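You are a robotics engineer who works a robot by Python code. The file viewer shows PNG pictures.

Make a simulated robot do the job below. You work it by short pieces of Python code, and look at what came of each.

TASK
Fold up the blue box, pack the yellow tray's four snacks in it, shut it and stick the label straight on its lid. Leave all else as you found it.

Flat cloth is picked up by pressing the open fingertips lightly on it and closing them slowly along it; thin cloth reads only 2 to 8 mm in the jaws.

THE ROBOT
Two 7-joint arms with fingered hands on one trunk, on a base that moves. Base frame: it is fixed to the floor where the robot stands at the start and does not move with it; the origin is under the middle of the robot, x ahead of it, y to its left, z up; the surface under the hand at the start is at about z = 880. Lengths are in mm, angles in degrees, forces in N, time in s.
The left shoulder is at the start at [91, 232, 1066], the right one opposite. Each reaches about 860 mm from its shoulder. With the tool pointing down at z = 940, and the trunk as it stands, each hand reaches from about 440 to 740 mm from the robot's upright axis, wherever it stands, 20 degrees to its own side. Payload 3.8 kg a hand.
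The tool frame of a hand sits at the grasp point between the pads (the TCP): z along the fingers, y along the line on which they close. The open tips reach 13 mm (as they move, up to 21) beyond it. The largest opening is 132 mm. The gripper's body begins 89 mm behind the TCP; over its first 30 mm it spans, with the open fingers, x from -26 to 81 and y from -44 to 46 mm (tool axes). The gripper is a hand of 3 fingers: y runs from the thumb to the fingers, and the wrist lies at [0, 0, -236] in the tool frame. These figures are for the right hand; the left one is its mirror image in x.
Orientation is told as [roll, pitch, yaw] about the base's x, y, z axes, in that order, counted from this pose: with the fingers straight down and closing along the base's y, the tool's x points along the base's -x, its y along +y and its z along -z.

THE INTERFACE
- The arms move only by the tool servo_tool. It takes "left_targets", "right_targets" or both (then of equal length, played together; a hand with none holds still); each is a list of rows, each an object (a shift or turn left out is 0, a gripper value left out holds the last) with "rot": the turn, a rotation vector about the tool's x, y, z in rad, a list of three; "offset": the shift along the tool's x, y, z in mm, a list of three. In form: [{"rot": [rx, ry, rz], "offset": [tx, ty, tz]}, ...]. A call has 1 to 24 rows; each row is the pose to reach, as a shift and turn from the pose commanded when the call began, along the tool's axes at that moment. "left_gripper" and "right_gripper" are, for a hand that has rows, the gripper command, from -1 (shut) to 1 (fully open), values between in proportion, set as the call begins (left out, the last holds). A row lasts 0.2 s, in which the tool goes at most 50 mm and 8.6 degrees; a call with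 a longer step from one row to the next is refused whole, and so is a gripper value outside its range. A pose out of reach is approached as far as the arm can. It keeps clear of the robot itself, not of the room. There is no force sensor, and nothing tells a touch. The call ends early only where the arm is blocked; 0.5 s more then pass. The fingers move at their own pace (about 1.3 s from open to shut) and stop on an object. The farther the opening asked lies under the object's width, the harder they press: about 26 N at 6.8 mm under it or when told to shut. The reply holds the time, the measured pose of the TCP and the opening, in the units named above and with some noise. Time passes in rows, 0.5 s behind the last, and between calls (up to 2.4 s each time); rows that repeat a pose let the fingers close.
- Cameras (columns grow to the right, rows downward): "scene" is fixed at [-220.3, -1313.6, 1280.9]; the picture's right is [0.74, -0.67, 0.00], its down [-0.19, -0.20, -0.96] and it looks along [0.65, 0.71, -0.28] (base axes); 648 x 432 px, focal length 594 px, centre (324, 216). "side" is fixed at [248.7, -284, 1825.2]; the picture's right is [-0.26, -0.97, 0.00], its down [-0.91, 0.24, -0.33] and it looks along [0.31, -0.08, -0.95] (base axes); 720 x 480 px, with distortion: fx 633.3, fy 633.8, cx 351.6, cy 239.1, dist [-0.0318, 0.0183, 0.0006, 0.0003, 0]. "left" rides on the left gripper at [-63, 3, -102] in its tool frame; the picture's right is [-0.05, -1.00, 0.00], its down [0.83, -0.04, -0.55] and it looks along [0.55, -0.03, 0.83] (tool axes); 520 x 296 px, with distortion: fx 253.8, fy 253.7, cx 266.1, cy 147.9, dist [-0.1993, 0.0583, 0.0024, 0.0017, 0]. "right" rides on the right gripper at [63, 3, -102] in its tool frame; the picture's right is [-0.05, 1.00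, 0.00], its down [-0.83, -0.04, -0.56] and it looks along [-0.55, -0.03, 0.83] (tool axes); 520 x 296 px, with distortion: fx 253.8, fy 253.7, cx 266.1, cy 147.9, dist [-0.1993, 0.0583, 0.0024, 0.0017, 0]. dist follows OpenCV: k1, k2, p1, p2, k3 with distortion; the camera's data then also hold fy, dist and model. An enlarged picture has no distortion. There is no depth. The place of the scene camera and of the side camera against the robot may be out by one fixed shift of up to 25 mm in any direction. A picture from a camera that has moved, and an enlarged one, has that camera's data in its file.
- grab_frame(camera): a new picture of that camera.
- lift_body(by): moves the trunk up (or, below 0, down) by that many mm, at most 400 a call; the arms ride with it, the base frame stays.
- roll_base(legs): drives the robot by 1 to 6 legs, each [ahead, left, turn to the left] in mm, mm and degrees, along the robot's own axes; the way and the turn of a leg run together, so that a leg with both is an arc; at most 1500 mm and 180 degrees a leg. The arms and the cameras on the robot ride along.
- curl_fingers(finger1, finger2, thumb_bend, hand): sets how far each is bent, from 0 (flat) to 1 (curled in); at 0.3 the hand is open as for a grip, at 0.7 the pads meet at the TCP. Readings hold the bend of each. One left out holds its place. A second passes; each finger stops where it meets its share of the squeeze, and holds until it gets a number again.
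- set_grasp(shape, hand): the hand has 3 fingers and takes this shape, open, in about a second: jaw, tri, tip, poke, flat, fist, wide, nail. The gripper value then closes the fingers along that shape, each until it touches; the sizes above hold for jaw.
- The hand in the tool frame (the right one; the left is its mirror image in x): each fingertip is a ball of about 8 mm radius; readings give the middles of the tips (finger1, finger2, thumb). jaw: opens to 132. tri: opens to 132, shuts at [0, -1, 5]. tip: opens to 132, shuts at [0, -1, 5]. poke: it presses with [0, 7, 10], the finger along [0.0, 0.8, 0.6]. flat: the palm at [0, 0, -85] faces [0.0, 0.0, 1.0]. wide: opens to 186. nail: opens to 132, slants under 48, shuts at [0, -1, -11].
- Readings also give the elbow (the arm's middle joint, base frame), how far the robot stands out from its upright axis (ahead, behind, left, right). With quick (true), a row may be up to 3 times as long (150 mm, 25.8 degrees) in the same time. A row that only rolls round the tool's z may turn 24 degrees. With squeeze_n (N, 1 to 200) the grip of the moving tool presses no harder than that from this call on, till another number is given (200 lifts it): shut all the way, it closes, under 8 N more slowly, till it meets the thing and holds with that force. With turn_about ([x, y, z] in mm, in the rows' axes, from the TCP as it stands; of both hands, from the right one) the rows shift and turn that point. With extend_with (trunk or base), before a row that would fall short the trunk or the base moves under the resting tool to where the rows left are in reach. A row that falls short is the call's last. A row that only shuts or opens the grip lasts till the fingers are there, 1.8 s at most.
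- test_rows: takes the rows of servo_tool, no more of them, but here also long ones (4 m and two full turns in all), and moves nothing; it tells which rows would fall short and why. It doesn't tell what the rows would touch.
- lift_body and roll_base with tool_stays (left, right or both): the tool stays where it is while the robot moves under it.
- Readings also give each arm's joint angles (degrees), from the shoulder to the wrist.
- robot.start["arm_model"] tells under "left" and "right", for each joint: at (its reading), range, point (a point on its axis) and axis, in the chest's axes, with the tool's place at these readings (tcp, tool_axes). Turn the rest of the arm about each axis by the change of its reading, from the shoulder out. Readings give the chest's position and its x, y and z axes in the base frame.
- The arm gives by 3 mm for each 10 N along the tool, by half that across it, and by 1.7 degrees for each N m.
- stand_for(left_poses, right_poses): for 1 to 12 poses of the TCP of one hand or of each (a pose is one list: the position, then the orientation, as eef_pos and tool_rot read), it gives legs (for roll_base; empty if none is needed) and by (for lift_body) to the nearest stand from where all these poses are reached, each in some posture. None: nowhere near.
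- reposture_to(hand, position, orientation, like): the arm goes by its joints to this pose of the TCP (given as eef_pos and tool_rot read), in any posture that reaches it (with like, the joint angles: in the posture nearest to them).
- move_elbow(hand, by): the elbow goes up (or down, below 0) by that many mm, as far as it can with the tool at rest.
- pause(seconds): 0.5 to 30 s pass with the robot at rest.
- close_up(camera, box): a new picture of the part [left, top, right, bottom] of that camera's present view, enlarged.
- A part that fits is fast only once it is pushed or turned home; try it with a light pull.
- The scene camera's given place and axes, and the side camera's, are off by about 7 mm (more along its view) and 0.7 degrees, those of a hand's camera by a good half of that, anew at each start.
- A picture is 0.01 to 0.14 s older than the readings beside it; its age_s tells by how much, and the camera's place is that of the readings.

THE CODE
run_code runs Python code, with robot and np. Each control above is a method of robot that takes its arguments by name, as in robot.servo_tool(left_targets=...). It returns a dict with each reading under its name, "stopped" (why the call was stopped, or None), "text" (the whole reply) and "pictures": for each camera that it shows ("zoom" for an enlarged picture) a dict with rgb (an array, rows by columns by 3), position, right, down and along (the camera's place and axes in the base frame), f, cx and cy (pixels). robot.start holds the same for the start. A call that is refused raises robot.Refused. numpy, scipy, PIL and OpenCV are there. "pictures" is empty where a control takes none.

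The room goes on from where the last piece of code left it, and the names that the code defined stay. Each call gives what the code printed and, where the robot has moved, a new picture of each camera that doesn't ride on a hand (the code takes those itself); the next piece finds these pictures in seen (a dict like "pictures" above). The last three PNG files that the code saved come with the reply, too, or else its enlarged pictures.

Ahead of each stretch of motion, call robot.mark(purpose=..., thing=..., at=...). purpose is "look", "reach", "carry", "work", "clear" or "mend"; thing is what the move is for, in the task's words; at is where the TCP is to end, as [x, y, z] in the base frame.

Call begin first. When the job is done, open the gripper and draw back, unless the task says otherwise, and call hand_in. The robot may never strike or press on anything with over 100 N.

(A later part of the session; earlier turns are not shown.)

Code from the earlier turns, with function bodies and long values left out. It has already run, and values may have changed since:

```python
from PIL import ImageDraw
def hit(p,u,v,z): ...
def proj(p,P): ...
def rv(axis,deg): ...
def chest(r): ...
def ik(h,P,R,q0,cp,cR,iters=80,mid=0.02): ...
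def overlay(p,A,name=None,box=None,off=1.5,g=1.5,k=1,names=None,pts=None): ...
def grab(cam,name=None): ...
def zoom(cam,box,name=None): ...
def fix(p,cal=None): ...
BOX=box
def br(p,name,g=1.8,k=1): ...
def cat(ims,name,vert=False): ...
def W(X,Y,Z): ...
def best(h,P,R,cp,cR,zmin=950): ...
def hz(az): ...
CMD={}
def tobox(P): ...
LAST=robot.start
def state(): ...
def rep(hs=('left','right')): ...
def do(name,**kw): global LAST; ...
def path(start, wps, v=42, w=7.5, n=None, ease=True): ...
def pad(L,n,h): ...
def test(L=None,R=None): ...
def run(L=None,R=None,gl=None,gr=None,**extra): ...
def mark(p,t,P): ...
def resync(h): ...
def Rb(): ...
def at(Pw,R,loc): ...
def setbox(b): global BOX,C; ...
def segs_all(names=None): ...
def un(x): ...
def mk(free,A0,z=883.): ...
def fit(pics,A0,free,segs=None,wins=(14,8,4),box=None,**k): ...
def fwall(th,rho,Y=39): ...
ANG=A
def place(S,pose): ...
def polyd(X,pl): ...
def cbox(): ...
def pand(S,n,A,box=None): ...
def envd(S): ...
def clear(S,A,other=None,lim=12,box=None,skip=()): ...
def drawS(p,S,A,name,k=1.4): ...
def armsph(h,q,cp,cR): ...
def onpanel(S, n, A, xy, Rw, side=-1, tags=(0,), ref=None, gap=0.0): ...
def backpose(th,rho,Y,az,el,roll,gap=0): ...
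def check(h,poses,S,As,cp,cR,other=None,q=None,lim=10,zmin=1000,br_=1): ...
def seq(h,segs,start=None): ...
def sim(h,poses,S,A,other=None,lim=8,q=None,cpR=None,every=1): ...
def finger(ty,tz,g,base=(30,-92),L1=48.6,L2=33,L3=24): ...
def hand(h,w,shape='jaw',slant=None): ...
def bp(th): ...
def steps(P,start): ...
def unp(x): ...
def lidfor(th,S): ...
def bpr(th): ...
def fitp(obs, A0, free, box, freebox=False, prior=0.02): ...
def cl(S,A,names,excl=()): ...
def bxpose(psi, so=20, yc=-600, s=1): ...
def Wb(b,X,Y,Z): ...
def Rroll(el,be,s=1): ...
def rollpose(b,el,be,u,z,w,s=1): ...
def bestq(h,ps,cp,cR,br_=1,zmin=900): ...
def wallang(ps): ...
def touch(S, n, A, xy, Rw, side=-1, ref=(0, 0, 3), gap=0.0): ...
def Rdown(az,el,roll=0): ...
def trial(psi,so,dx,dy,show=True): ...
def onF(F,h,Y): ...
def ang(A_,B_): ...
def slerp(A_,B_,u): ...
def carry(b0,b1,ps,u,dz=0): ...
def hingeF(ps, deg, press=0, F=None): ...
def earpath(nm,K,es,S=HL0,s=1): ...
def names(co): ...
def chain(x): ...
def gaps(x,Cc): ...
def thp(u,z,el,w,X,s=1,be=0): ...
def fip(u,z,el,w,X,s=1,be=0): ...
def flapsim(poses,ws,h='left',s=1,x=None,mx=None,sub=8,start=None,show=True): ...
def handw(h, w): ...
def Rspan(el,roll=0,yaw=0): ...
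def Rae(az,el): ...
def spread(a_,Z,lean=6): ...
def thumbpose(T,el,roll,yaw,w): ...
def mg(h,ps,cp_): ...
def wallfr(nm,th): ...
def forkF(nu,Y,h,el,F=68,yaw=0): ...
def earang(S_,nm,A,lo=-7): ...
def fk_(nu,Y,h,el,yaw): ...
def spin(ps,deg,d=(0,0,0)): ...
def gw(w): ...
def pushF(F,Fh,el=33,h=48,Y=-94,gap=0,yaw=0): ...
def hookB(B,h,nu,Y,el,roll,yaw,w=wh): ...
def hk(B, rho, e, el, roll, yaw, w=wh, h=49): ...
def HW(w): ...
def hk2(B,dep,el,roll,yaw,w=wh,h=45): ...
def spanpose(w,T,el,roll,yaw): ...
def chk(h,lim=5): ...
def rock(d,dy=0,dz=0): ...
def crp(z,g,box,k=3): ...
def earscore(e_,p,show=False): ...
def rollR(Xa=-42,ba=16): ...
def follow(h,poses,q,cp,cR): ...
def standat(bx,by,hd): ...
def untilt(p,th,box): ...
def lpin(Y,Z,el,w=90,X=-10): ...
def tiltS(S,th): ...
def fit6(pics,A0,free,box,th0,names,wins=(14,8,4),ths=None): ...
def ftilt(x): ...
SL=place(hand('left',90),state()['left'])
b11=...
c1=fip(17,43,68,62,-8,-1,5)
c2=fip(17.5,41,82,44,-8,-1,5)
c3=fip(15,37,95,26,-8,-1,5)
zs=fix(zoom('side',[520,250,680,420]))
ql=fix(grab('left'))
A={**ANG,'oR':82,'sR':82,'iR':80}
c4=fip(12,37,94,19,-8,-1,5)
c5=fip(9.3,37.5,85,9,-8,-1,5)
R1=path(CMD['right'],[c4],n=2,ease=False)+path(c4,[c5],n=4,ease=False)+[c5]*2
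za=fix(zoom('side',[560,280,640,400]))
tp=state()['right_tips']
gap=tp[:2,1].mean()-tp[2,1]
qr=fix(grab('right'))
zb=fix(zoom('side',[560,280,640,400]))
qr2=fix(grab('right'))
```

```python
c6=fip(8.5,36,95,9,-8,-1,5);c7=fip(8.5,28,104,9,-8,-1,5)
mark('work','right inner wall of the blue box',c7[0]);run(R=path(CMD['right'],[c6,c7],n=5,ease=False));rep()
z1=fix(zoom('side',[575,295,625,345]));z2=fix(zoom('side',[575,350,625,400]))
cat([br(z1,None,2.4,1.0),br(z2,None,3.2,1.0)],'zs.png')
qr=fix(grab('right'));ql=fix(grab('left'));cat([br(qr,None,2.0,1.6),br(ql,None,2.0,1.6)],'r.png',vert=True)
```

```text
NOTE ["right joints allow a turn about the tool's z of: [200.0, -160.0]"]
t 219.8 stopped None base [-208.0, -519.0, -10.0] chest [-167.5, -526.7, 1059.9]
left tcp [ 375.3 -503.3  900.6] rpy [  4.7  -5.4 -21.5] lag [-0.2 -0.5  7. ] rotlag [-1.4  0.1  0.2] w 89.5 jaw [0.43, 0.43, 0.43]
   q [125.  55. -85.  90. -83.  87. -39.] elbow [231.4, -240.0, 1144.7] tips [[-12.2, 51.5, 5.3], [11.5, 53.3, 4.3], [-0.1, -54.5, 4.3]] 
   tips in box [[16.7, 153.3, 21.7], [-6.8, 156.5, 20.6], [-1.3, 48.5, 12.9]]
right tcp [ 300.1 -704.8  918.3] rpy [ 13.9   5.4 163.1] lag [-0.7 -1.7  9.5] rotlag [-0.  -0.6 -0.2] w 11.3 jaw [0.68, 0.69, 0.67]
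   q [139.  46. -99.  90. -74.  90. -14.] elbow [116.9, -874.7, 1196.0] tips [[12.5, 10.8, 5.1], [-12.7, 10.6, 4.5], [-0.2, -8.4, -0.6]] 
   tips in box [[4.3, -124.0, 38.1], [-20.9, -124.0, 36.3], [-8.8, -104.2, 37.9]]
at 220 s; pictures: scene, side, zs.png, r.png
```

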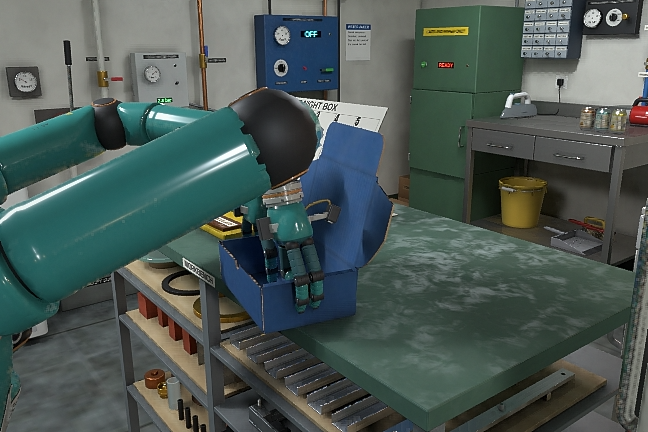

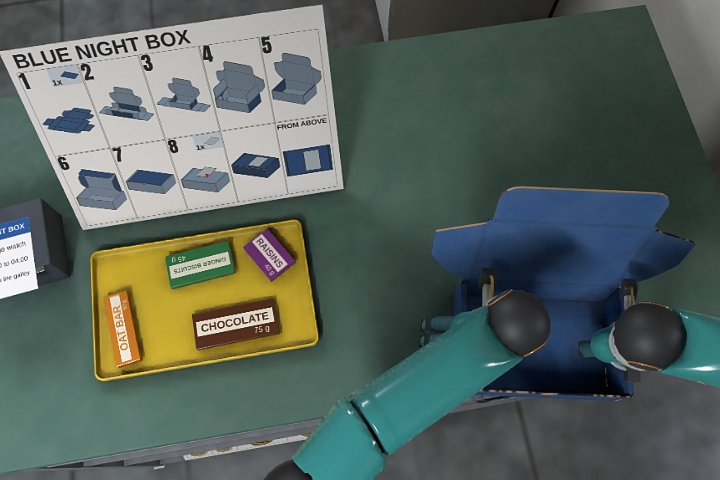

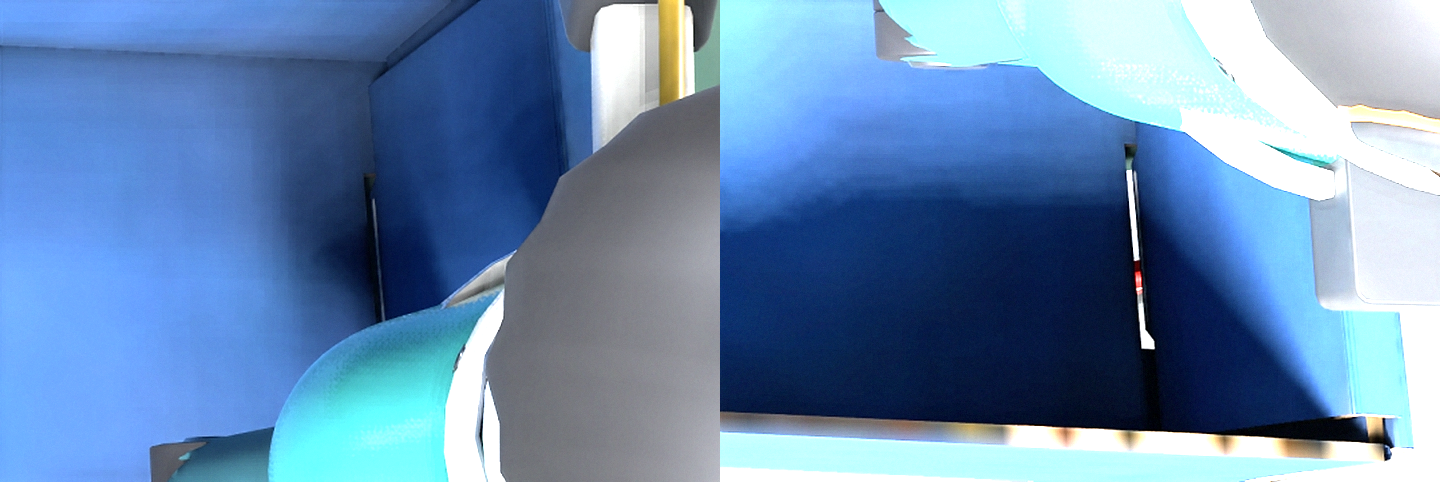

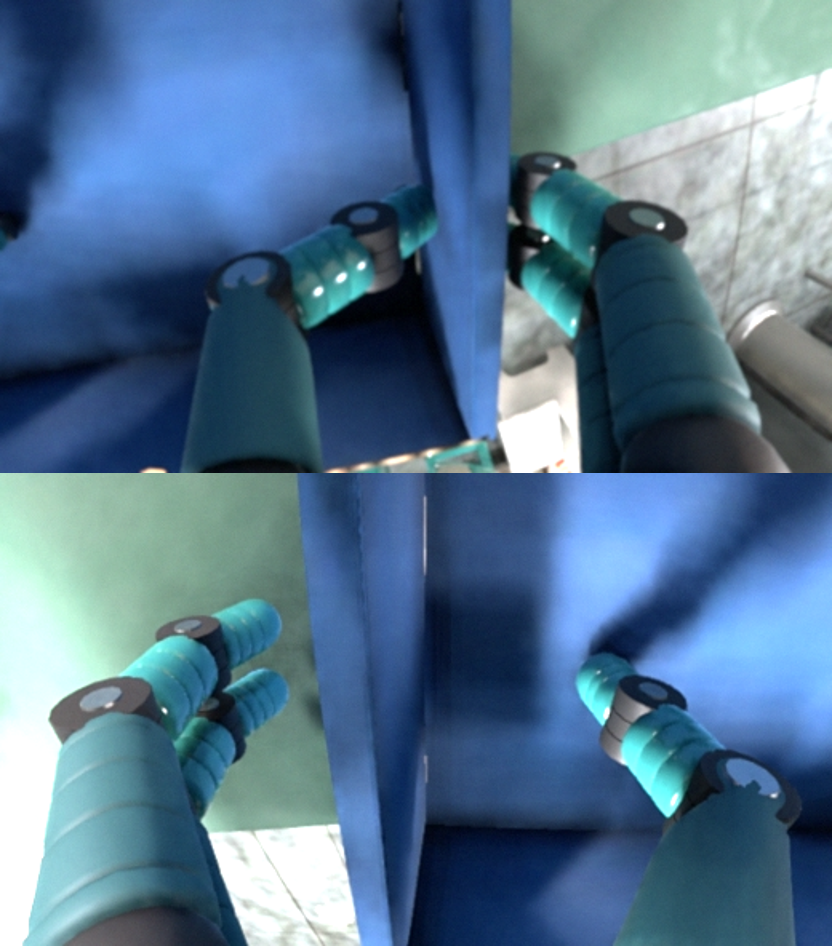

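```python
ANG.update(oR=90,sR=90,iR=90,eFR=90,eBR=90)
zt=fix(zoom('side',[80,205,330,390]));br(zt,'t1.png',1.2,2.0)
zl_=fix(zoom('side',[0,185,130,310]));zc_=fix(zoom('scene',[160,150,300,245]))
br(zl_,'t2.png',1.2,1.6);br(zc_,'t3.png',1.4,2.0)
print(zt['rgb'].shape,zl_['rgb'].shape,zc_['rgb'].shape)
```

```text
(482, 720, 3) (482, 720, 3) (432, 648, 3)
at 220 s; pictures: t1.png, t2.png, t3.png
```

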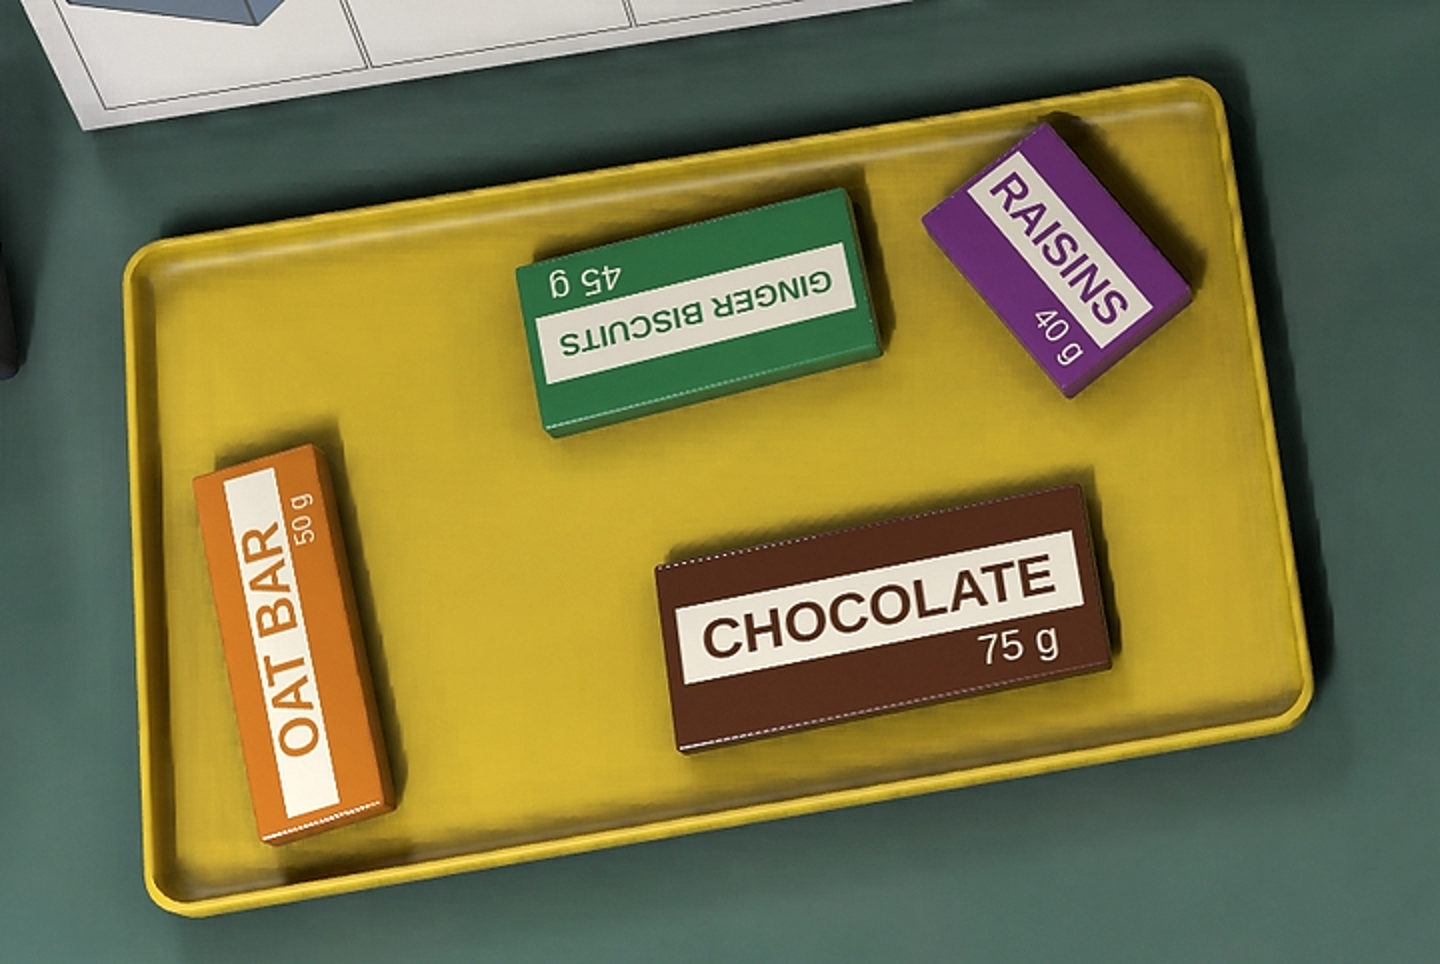

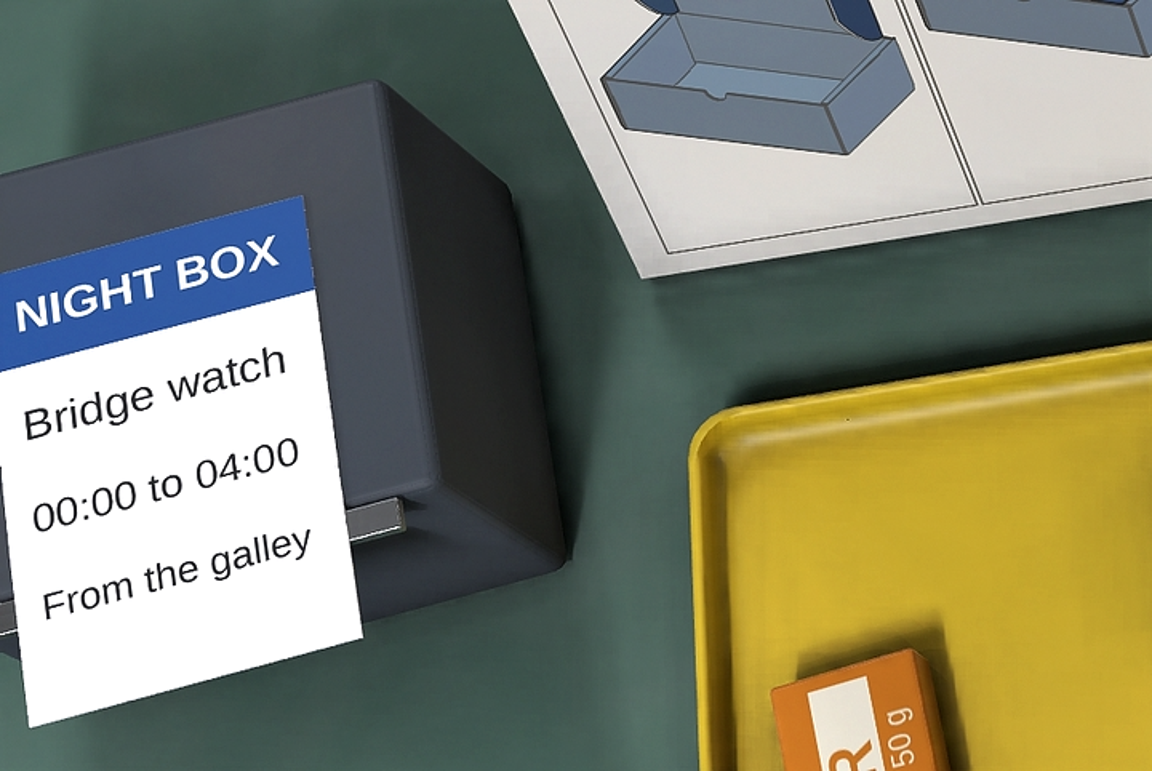

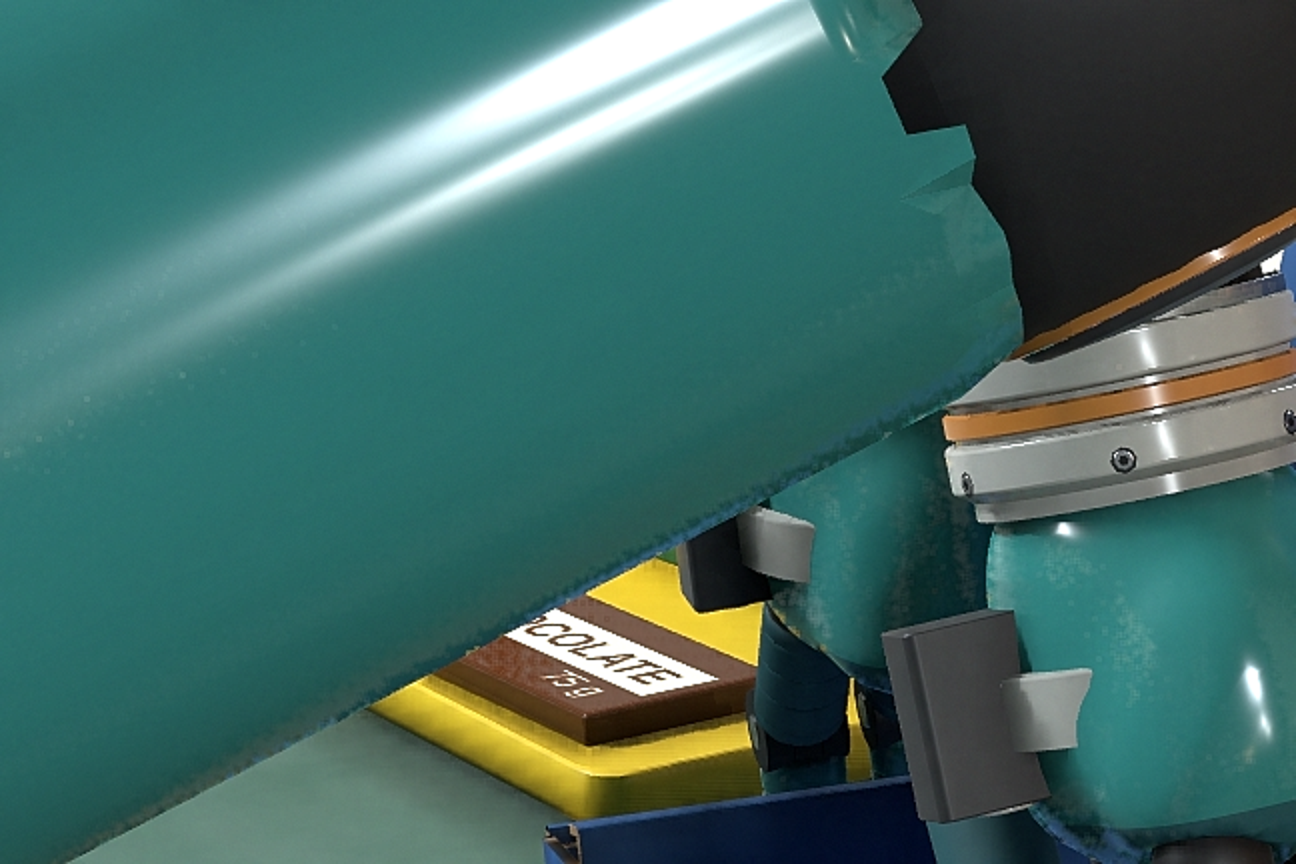

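```python
def px(p,uv,k,z): return hit(p,(uv[0]+.5)/k-.5,(uv[1]+.5)/k-.5,z)
TOP={'oat':[(194,479),(312,444),(383,802),(262,841)],'bis':[(516,268),(846,188),(878,343),(545,428)],'rai':[(922,214),(1045,122),(1188,287),(1063,385)],'cho':[(655,568),(1080,484),(1110,660),(678,749)]}
VE={'oat':((383,802),(397,810)),'bis':((545,428),(556,438)),'rai':((1063,385),(1071,400)),'cho':((678,749),(685,756))}
SN={}
for n_,cs in TOP.items():
    pb=px(zt,VE[n_][1],2,885.5);hs=np.arange(888,915,0.5);hh=hs[np.argmin([np.linalg.norm(px(zt,VE[n_][0],2,z)[:2]-pb[:2]) for z in hs])]
    Pn=np.array([px(zt,c,2,hh) for c in cs]);e1=(Pn[1]-Pn[0]+Pn[2]-Pn[3])/2;e2=(Pn[2]-Pn[1]+Pn[3]-Pn[0])/2
    if np.linalg.norm(e1)<np.linalg.norm(e2): e1,e2=e2,e1
    SN[n_]=dict(c=Pn.mean(0),L=np.linalg.norm(e1),Wd=np.linalg.norm(e2),az=np.degrees(np.arctan2(e1[1],e1[0]))%180,h=hh-885.5)
    print(n_,{k:np.round(v,1) for k,v in SN[n_].items()},'az2',round(np.degrees(np.arctan2(e2[1],e2[0]))%180,1))
TR=np.array([px(zt,c,2,899) for c in((122,247),(1222,72),(1320,725),(148,922))]);print(TR.round())
pb=px(zl_,(567,565),1.6,881.5);hs=np.arange(900,1010,0.5);e=[np.linalg.norm(px(zl_,(436,487),1.6,z)[:2]-pb[:2]) for z in hs];print('disp top',hs[np.argmin(e)],min(e),pb)
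for z in(955,965,975):
    Pn=np.array([px(zl_,c,1.6,z) for c in((302,196),(363,637),(29,727))]);print(z,Pn.round(1).tolist(),np.linalg.norm(Pn[0]-Pn[1]).round(1),np.linalg.norm(Pn[1]-Pn[2]).round(1),px(zl_,(403,530),1.6,z).round(1))
print(robot.start['pictures'].keys())
```

```text
oat {'c': array([524.4, -18. , 898.5]), 'L': np.float64(108.4), 'Wd': np.float64(34.4), 'az': np.float64(2.1), 'h': np.float64(13.0)} az2 92.9
bis {'c': array([ 591.9, -148.8,  897.5]), 'L': np.float64(99.1), 'Wd': np.float64(50.2), 'az': np.float64(89.8), 'h': np.float64(12.0)} az2 179.7
rai {'c': array([ 579.3, -254.5,  902.5]), 'L': np.float64(68.3), 'Wd': np.float64(46.0), 'az': np.float64(25.2), 'h': np.float64(17.0)} az2 114.7
cho {'c': array([ 487.8, -182.5,  895.5]), 'L': np.float64(123.8), 'Wd': np.float64(52.9), 'az': np.float64(86.6), 'h': np.float64(10.0)} az2 176.6
[[ 654.   12.  899.]
 [ 623. -316.  899.]
 [ 424. -296.  899.]
 [ 455.   31.  899.]]
disp top 953.0 1.2708663744970607 [629.4  52.3 881.5]
955 [[709.6, 75.5, 955.0], [595.6, 72.6, 955.0], [594.1, 148.8, 955.0]] 114.0 76.2 [619.1  61.  955. ]
965 [[704.4, 71.2, 965.0], [591.7, 68.4, 965.0], [590.3, 143.6, 965.0]] 112.7 75.3 [615.   56.8 965. ]
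975 [[699.3, 66.9, 975.0], [587.9, 64.1, 975.0], [586.4, 138.5, 975.0]] 111.4 74.4 [610.9  52.7 975. ]
dict_keys(['scene', 'right', 'left', 'side'])
at 220 s; pictures: none, as the robot has not moved
```

```python
bF={'c':np.array([420,-520,883.]),'yaw':-6.0};bnow=dict(BOX)
def Rpick(yaw,be=0): # left hand down, closing along yaw+90, camera towards yaw
    return rv([0,0,1],yaw)@Rroll(90,be,1)
ZT=883.0
def pickpose(n_,yaw,be=0,zc=12,off=0):
    c=SN[n_]['c'];return at([*(c[:2]+off*hz(yaw)[:2]),ZT+zc],Rpick(yaw,be),(0,0,5))
PK={'oat':pickpose('oat',2.3),'cho':pickpose('cho',86.6),'cho2':pickpose('cho',86.6-180),'bis':pickpose('bis',89.8),'bis2':pickpose('bis',-90.2),'rai':pickpose('rai',25)}
setbox(bF);PK['pl1']=at(W(-4,30,13),Rpick(-6),(0,0,5));PK['pl2']=at(W(-4,-38,13),Rpick(-6),(0,0,5));PK['hi']=at(W(-4,-38,115),Rpick(-6),(0,0,5));setbox(bnow)
for bx,by,hd in((-80,-400,0),(-60,-420,0),(-50,-440,0),(-60,-400,-8)):
    cp,cR=standat(bx,by,hd);print((bx,by,hd))
    for k,ps in PK.items(): print('  ',k,best('left',*ps,cp,cR,zmin=1000))
```

```text
(-80, -400, 0)
   oat  | [ 132   75 -110   70  -65   81  -71] m34 el[ 233   42 1171] | [ 132   75 -110   70  115  -81  109] m34 el[ 233   42 1171]
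   cho  | [ 134   67 -103   89  -69   79   41] m36 el[ 259    4 1181] | [ 134   67 -103   89  111  -79 -139] m33 el[ 259    4 1181]
   cho2  | [ 134   67 -103   89  -69   79 -139] m33 el[ 259    4 1181] | [ 134   67 -103   89  111  -79   41] m36 el[ 259    4 1181]
   bis  | [ 131   51 -110   49  -59   83   20] m32 el[ 304  -71 1158] | [130   6 107  49 -95 -94 152] m20 el[ 315 -260 1110]
   bis2  | [130   6 107  49  85  94 152] m20 el[ 315 -260 1110] | [ 131   51 -110   49  121  -83   20] m32 el[ 304  -71 1158]
   rai  | [ 134   42 -110   53  -57   81  -33] m34 el[ 314 -121 1166] | [ 136   41 -117   52  129  -79  145] m27 el[ 311 -128 1176]
   pl1  | [134  27 -89  76 -71  83 -21] m32 el[ 316 -210 1160] | [ 147   24 -110   75  129  -70  152] m20 el[ 289 -234 1218]
   pl2  | [136  14 -89  61 -69  84 -23] m31 el[ 300 -281 1151] | [ 147   12 -110   61  133  -73  150] m22 el[ 275 -300 1199]
   hi  | [146  14 -89  51 -60  93 -28] m22 el[ 275 -293 1205] | [149  14 -96  51 127 -90 150] m21 el[ 268 -296 1218]
(-60, -420, 0)
   oat  | [ 132   80 -110   75  -67   81  -71] m34 el[ 233   41 1172] | [ 132   80 -110   75  113  -81  109] m34 el[ 233   41 1172]
   cho  | [ 134   72 -103   94  -70   79   42] m36 el[ 261    7 1182] | [ 134   72 -103   94  110  -79 -138] m34 el[ 261    7 1182]
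   cho2  | [ 134   72 -103   94  -70   79 -138] m34 el[ 261    7 1182] | [ 134   72 -103   94  110  -79   42] m36 el[ 261    7 1182]
   bis  | [ 132   57 -110   59  -61   81   22] m34 el[ 308  -59 1167] | [ 137    6  121   59 -108  -87  147] m25 el[ 327 -287 1143]
   bis2  | [137   6 121  59  72  87 147] m25 el[ 327 -287 1143] | [ 132   57 -110   59  119  -81   22] m34 el[ 308  -59 1167]
   rai  | [ 135   49 -110   63  -59   79  -30] m35 el[ 323 -107 1178] | [ 138   48 -117   63  126  -76  148] m24 el[ 320 -115 1190]
   pl1  | [134  32 -89  85 -71  82 -17] m33 el[ 336 -204 1167] | [ 153   27 -117   84  134  -63  151] m17 el[ 294 -244 1249]
   pl2  | [136  20 -89  72 -69  83 -17] m32 el[ 327 -272 1161] | [ 149   17 -110   72  132  -69  154] m18 el[ 296 -295 1219]
   hi  | [147  20 -89  64 -59  90 -23] m23 el[ 301 -280 1219] | [151  20 -96  64 127 -87 155] m17 el[ 291 -284 1235]
(-50, -440, 0)
   oat  | [ 132   83 -110   75  -68   81  -73] m34 el[ 232   32 1170] | [ 132   83 -110   75  112  -81  107] m34 el[ 232   32 1170]
   cho  | [ 134   76 -103   97  -70   79   41] m36 el[ 258    3 1181] | [ 134   76 -103   97  110  -79 -139] m33 el[ 258    3 1181]
   cho2  | [ 134   76 -103   97  -70   79 -139] m33 el[ 258    3 1181] | [ 134   76 -103   97  110  -79   41] m36 el[ 258    3 1181]
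   bis  | [ 132   61 -110   62  -62   81   22] m34 el[ 308  -60 1170] | [ 137    7  121   62 -108  -86  143] m26 el[ 337 -305 1147]
   bis2  | [137   7 121  62  72  86 143] m26 el[ 337 -305 1147] | [ 132   61 -110   62  118  -81   22] m34 el[ 308  -60 1170]
   rai  | [ 135   53 -110   68  -61   78  -30] m35 el[ 324 -105 1182] | [ 139   52 -117   68  125  -75  148] m24 el[ 322 -114 1195]
   pl1  | [134  36 -89  91 -71  81 -15] m34 el[ 346 -202 1170] | [ 154   31 -117   90  132  -62  153] m16 el[ 302 -244 1257]
   pl2  | [136  24 -89  79 -70  81 -15] m34 el[ 341 -269 1167] | [ 155   19 -117   79  139  -63  152] m15 el[ 293 -308 1247]
   hi  | [147  25 -89  72 -59  89 -20] m23 el[ 315 -275 1227] | [151  25 -96  72 127 -85 157] m15 el[ 303 -279 1245]
(-60, -400, -8)
   oat  | [ 133   93 -110   85  -71   82  -65] m33 el[ 240   69 1167] | [ 133   93 -110   85  109  -82  115] m33 el[ 240   69 1167]
   cho  | [ 134   83 -103  103  -72   80   48] m35 el[ 280   29 1178] | [ 134   83 -103  103  108  -80 -132] m35 el[ 280   29 1178]
   cho2  | [ 134   83 -103  103  -72   80 -132] m35 el[ 280   29 1178] | [ 134   83 -103  103  108  -80   48] m35 el[ 280   29 1178]
   bis  | [ 133   71 -110   71  -65   80   30] m35 el[ 322  -25 1174] | [ 135    7  114   71 -103  -88  140] m27 el[ 345 -318 1138]
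   bis2  | [135   7 114  71  77  88 140] m27 el[ 345 -318 1138] | [ 133   71 -110   71  115  -80   30] m35 el[ 322  -25 1174]
   rai  | [ 135   61 -110   74  -63   78  -23] m35 el[ 344  -77 1184] | [ 145   -2  128   74 -111  -82   87] m19 el[ 305 -369 1168]
   pl1  | [133  39 -89  91 -72  82 -11] m33 el[ 368 -197 1167] | [ 156   32 -124   90  137  -59  154] m14 el[ 310 -247 1268]
   pl2  | [134  27 -89  78 -71  82 -11] m33 el[ 359 -265 1162] | [ 152   23 -117   78  136  -65  157] m15 el[ 313 -296 1239]
   hi  | [145  28 -89  71 -61  90 -16] m25 el[ 334 -269 1220] | [ 153   27 -103   71  131  -83  158] m14 el[ 311 -277 1254]
at 220 s; pictures: none, as the robot has not moved
```

```python
setbox(bnow);ANG.update(B=85.5,F=88)
upL=(CMD['left'][0]+[0,0,112],CMD['left'][1]);PL=(np.array([385,-335,1020.]),Rpick(-8))
Lx=path(CMD['left'],[upL],n=4,ease=False)+path(upL,[PL],v=34,w=6)
dr0=fip(8.5,35,99,9,-8,-1,5)
n=9;us=np.cumsum(np.r_[0.4,0.8,np.ones(n-4),0.8,0.4]);us/=us[-1]
Rx=path(CMD['right'],[dr0],n=3,ease=False)+[dr0]+[carry(bnow,bF,dr0,u) for u in us]
Lx=pad(Lx,len(Rx),'left');uu=np.r_[np.zeros(4),us]
q=np.array(LAST['left_joint angles'],float);cp,cR=chest(LAST)
for i,(u,ps) in enumerate(zip(uu,Lx)):
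    setbox({'c':bnow['c']+(bF['c']-bnow['c'])*u,'yaw':bnow['yaw']+(bF['yaw']-bnow['yaw'])*u})
    q,e,a,el=ik('left',*ps,q,cp,cR,iters=22,mid=0.01)
    print(i,tobox(ps[0]).round(),q.round(),clear(np.vstack([place(hand('left',90),ps),armsph('left',q,cp,cR)]),ANG,other=place(hand('right',6),Rx[i]),lim=15))
setbox(bnow);r=test(L=Lx,R=Rx)
```

```text
0 [  1. 103.  43.] [128.  54. -86.  88. -81.  89. -40.] 
1 [  1. 103.  71.] [131.  54. -86.  87. -79.  91. -41.] 
2 [  1. 103.  99.] [134.  54. -86.  85. -77.  93. -43.] 
3 [  1. 103. 127.] [137.  54. -86.  82. -75.  96. -45.] 
4 [ -4. 114. 128.] [137.  56. -87.  83. -74.  96. -45.] 
5 [-15. 136. 131.] [137.  61. -87.  84. -73.  96. -45.] 
6 [-25. 156. 134.] [136.  66. -87.  85. -72.  97. -46.] 
7 [-34. 177. 137.] [136.  70. -87.  85. -71.  98. -48.] 
8 [-42. 199. 140.] [135.  74. -87.  84. -70. 100. -49.] 
9 [-46. 204. 141.] [135.  76. -86.  83. -70. 100. -50.] 
10 [-50. 193. 141.] [135.  76. -86.  83. -70. 100. -50.] 
11 [-53. 185. 141.] [135.  76. -86.  83. -70. 100. -50.] 
12 [-54. 180. 141.] [135.  76. -86.  83. -70. 100. -50.] 
13 rows: every row is in reach
left fingertips at the last pose, as now bent (base frame): [[404.0, -285.0, 1015.0], [380.0, -281.0, 1015.0], [377.0, -389.0, 1016.0]]
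right fingertips at the last pose, as now bent (base frame): [[412.0, -642.0, 915.0], [388.0, -640.0, 913.0], [401.0, -621.0, 915.0]]
at 220 s; pictures: scene, side
```

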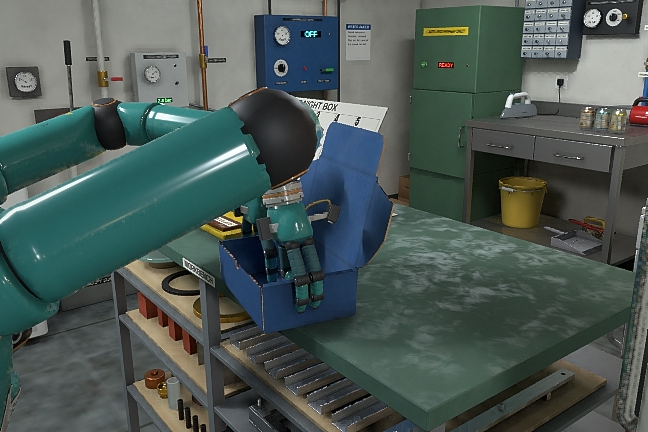

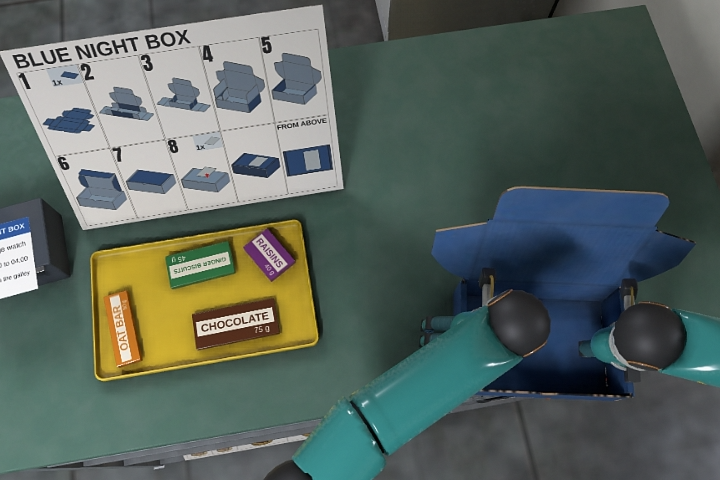

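```python
mark('carry','blue box',Rx[-1][0]);run(L=Lx,R=Rx);setbox(bF);rep()
zs=fix(zoom('side',[330,130,690,420]))
b12,A12=fit([zs],ANG,['B','F','lid'],segs=segs_all(['floor','F','B','lid','tuck','dL','dR']),wins=(14,8,4),box=bF)
overlay(zs,A12,'zs.png',off=0,g=1.5,k=1.4,box=b12)
```

```text
NOTE ["left joints allow a turn about the tool's z of: [120.0, -220.0]", "right joints allow a turn about the tool's z of: [230.0, -130.0]"]
t 222.7 stopped None base [-208.1, -519.0, -10.0] chest [-167.0, -528.0, 1060.1]
left tcp [ 386.1 -333.  1020.7] rpy [-0.3  0.1 -7.9] lag [1.1 2.  0.7] rotlag [-0.3  0.1  0.1] w 90.6 jaw [0.43, 0.43, 0.43]
   q [130.  76. -79.  83. -72. 103. -50.] elbow [176.0, -134.2, 1181.8] tips [[-12.2, 51.5, 5.3], [11.5, 53.3, 4.3], [0.4, -55.2, 5.2]] 
   tips in box [[-39.4, 233.5, 136.1], [-63.0, 236.1, 137.1], [-55.5, 127.2, 136.8]]
right tcp [ 397.3 -630.1  919. ] rpy [  9.3   4.7 174.8] lag [-2.7 -0.7  2. ] rotlag [-0.2  0.3 -0. ] w 10.6 jaw [0.69, 0.69, 0.67]
   q [134.  27. -95.  56. -75.  90. -40.] elbow [149.9, -778.2, 1158.8] tips [[12.5, 10.8, 5.1], [-11.9, 9.6, 4.4], [0.3, -10.3, 1.8]] 
   tips in box [[1.8, -123.2, 37.7], [-22.6, -122.2, 36.2], [-10.6, -102.0, 36.6]]
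['B', 'F', 'lid'] [122] [ 425.1 -520.2   -6.1   90.    81.6  -15. ] rms 0.66
at 223 s; pictures: scene, side, zs.png
```

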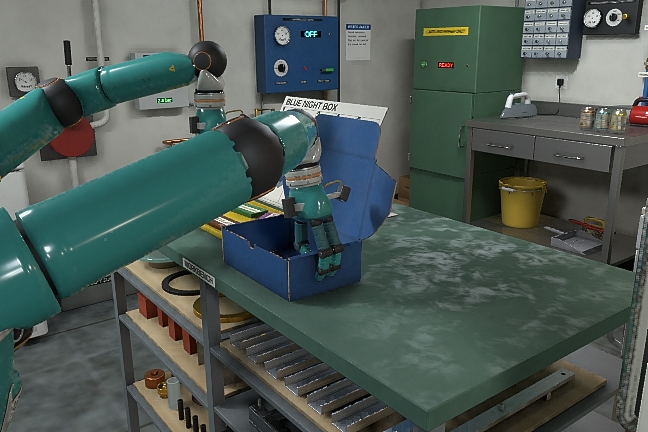

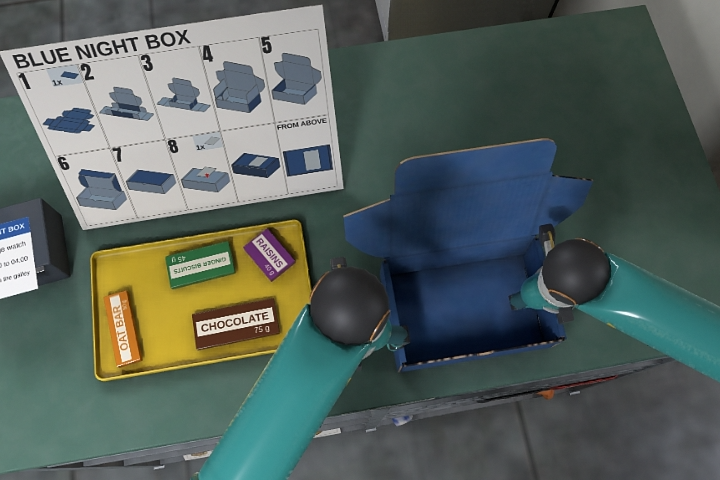

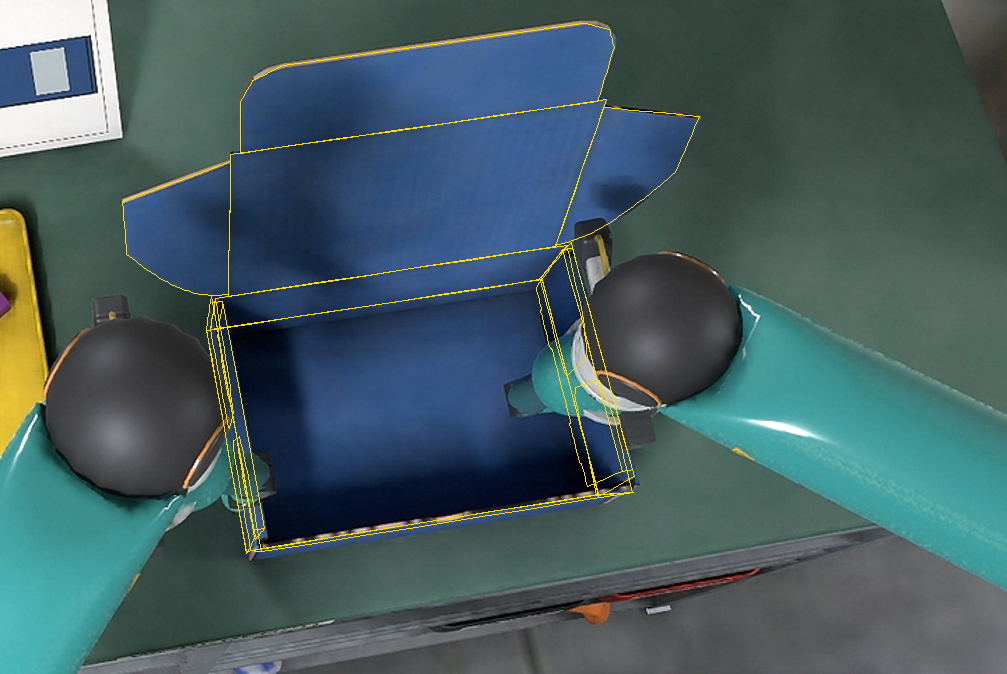

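```python
setbox(bF)
upR=(CMD['right'][0]+[0,0,62],Rb()@Rroll(88,8,-1));wait=(W(-5,-215,128),Rb()@Rroll(58,8,-1))
Rx=[CMD['right']]+path(CMD['right'],[upR],n=3,ease=False)+path(upR,[wait],v=32,w=7)
sim('right',Rx,hand('right',34),ANG,lim=10)
cp,cR=standat(-55,-430,0);print(best('right',*wait,cp,cR))
r=test(R=Rx)
mark('clear','right side wall of the blue box',wait[0]);run(R=Rx,gr=34);rep(('right',))
zs=fix(zoom('side',[330,130,690,420]))
b12,A12=fit([zs],{**ANG,'B':85.5,'F':87.5},['B','lid'],segs=segs_all(['floor','B','lid','tuck','dL','dR','iR']),wins=(8,5,3),box=bF)
overlay(zs,A12,'zs.png',off=0,g=1.5,k=1.4,box=b12)
z1=fix(zoom('side',[490,240,590,360]));br(z1,'t1.png',2.2,1.6)
```

```text
r 0 [  -8. -111.   38.] [134  27 -93  55 -77  90 -40]  
r 1 [  -8. -111.   59.] [134  30 -91  58 -77  90 -39]  
r 2 [  -8. -111.   79.] [135  33 -88  60 -76  89 -39]  
r 3 [  -8. -111.  100.] [135  36 -85  62 -75  88 -39]  
r 4 [  -8. -121.  103.] [134  39 -84  65 -75  87 -39]  
r 5 [  -7. -142.  108.] [131  46 -80  69 -73  84 -41]  
r 6 [  -7. -163.  114.] [128  51 -77  71 -71  82 -43]  
r 7 [  -6. -184.  120.] [125  56 -74  73 -67  80 -46]  
r 8 [  -5. -205.  125.] [122  60 -71  73 -64  78 -50]  
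r 9 [  -5. -215.  128.] [120  62 -69  73 -61  77 -52]  
 | [-21 109  65 106 -49  73 -54] m38 el[  78 -973 1151] | [ 24 105  23 109 129 -76 129] m35 el[  86 -978 1132]
10 rows: every row is in reach
right fingertips at the last pose, as now bent (base frame): [[404.0, -742.0, 998.0], [381.0, -737.0, 996.0], [394.0, -725.0, 1011.0]]
NOTE ["right joints allow a turn about the tool's z of: [250.0, -120.0]"]
t 225.9 stopped None base [-208.1, -519.0, -10.0] chest [-165.8, -526.7, 1060.3]
right tcp [ 392.4 -732.5 1006.2] rpy [-32.2   7.  169.6] lag [-0.2  0.8 -0.8] rotlag [-0.1 -0.2 -0.1] w 34.9 jaw [0.59, 0.6, 0.59]
   q [124.  64. -77.  74. -57.  74. -53.] elbow [74.4, -968.1, 1149.2] tips [[12.1, 24.6, 6.1], [-11.9, 24.9, 4.5], [0.1, -25.8, 4.0]] 
   tips in box [[7.6, -232.8, 110.5], [-16.4, -232.1, 108.8], [-4.6, -190.2, 137.5]]
['B', 'lid'] [126] [ 420.3 -519.8   -6.1   86.2  -11.2] rms 0.40
at 226 s; pictures: scene, side, zs.png, t1.png
```

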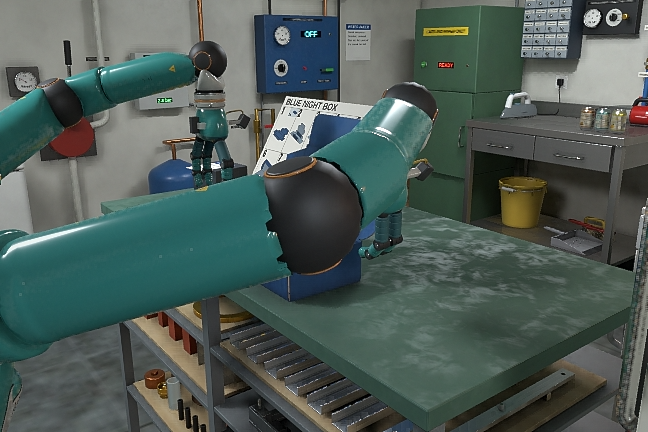

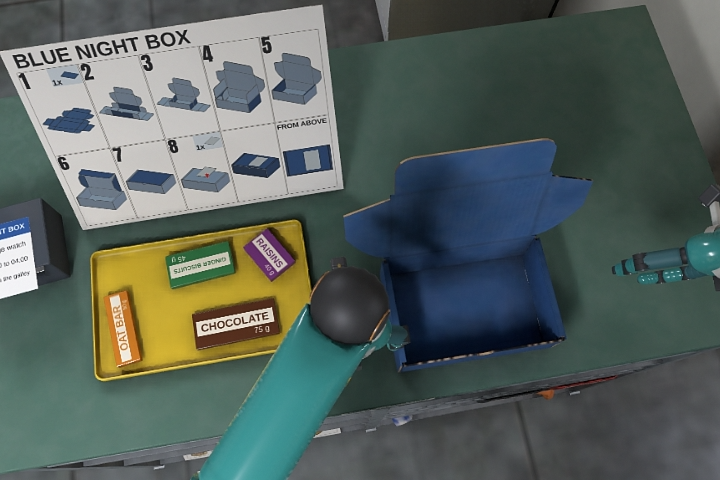

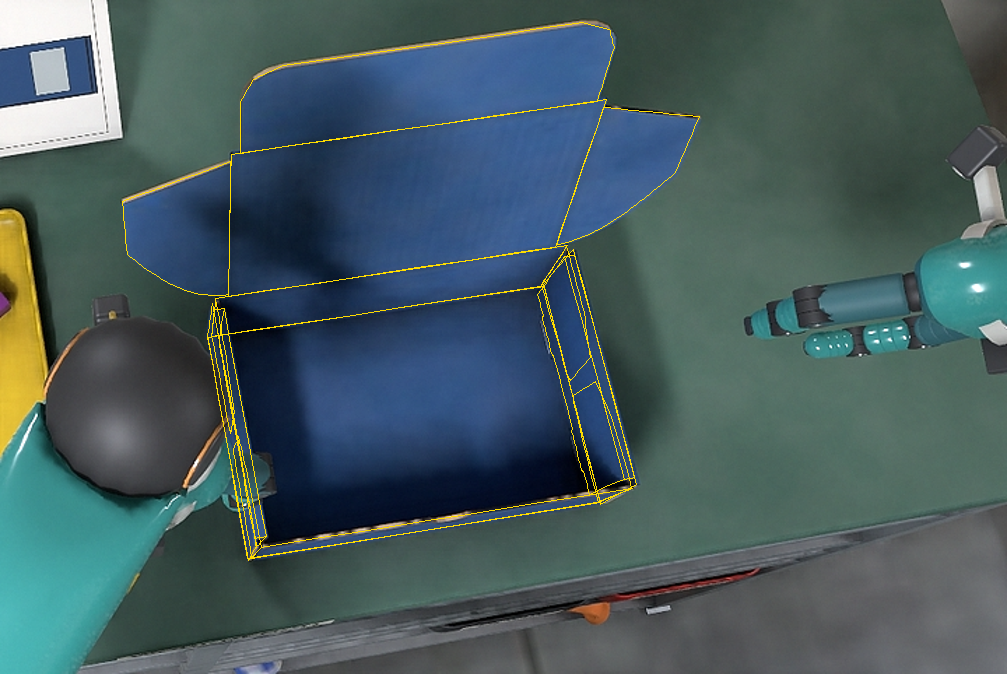

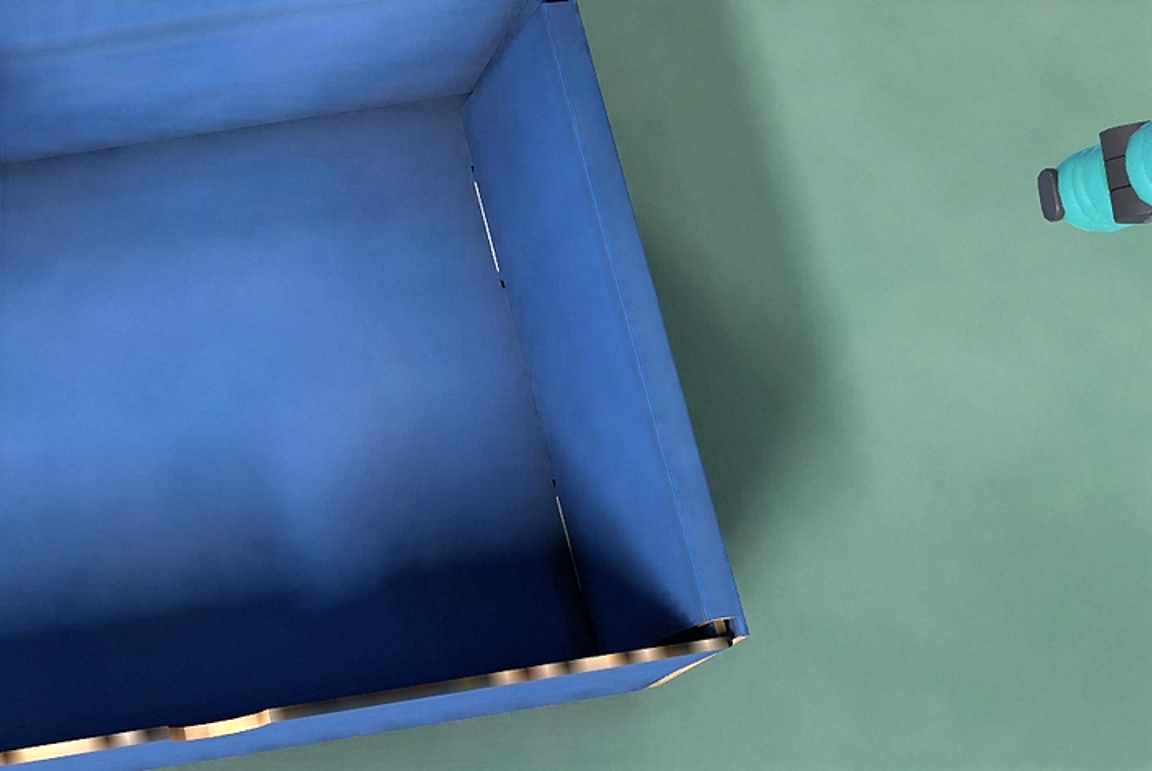

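```python
setbox(b12);ANG.update(B=86.2,F=88,lid=-11.2)
mark('reach','oat bar',[500,-140,1020])
r=do('roll_base',legs=[[145,102,10]],tool_stays='right')
resync('left');resync('right');rep()
ql=fix(grab('left'));zc=fix(zoom('scene',[160,160,300,250]));zt=fix(zoom('side',[80,205,330,390]))
def rect(n_,dz=0):
    s=SN[n_];a=hz(s['az'])*s['L']/2;b=hz(s['az']+90)*s['Wd']/2;c=s['c']+[0,0,dz];return np.array([c+a+b,c+a-b,c-a-b,c-a+b,c+a+b])
def ovs(p,name,k=1.8,g=1.2,names=None):
    I=br(p,None,g,k);d=ImageDraw.Draw(I)
    for n_ in names or SN:
        Pn=rect(n_);Q=np.vstack([np.linspace(Pn[i],Pn[i+1],6) for i in range(4)])
        if ((Q-p['position'])@p['along']).min()>5: d.line([tuple(x) for x in (proj(p,Q)+.5)*k-.5],fill=(0,255,255))
    if name: I.save(name)
    return I
ovs(ql,'l.png');ovs(zc,'t1.png',k=2.0)
```

```text
t 230.2 stopped None base [-49.2, -434.8, -0.4] chest [-10.2, -436.1, 1058.9]
left tcp [ 503.  -150.1 1021. ] rpy [-0.2  0.1  1.8] lag [0.6 0.5 0.5] rotlag [0. 0. 0.] w 90.6 jaw [0.43, 0.43, 0.43]
   q [130.  76. -79.  83. -72. 104. -50.] elbow [260.9, 7.7, 1178.2] tips [[-12.2, 51.5, 5.3], [11.5, 53.3, 4.3], [0.4, -55.2, 5.2]] 
   tips in box [[47.6, 429.1, 136.5], [23.9, 427.6, 137.5], [49.9, 321.6, 137.0]]
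right tcp [ 392.9 -739.3 1006.5] rpy [-32.3   6.9 169.5] lag [-0.4  0.3 -0.2] rotlag [0. 0. 0.] w 34.9 jaw [0.59, 0.6, 0.59]
   q [117. 113. -74. 114. -48.  72. -55.] elbow [76.6, -978.1, 1158.2] tips [[12.1, 24.6, 6.1], [-11.9, 24.9, 4.5], [0.1, -25.8, 4.0]] 
   tips in box [[9.1, -239.8, 110.8], [-14.9, -239.1, 109.1], [-3.1, -197.2, 137.8]]
at 230 s; pictures: scene, side, l.png, t1.png
```

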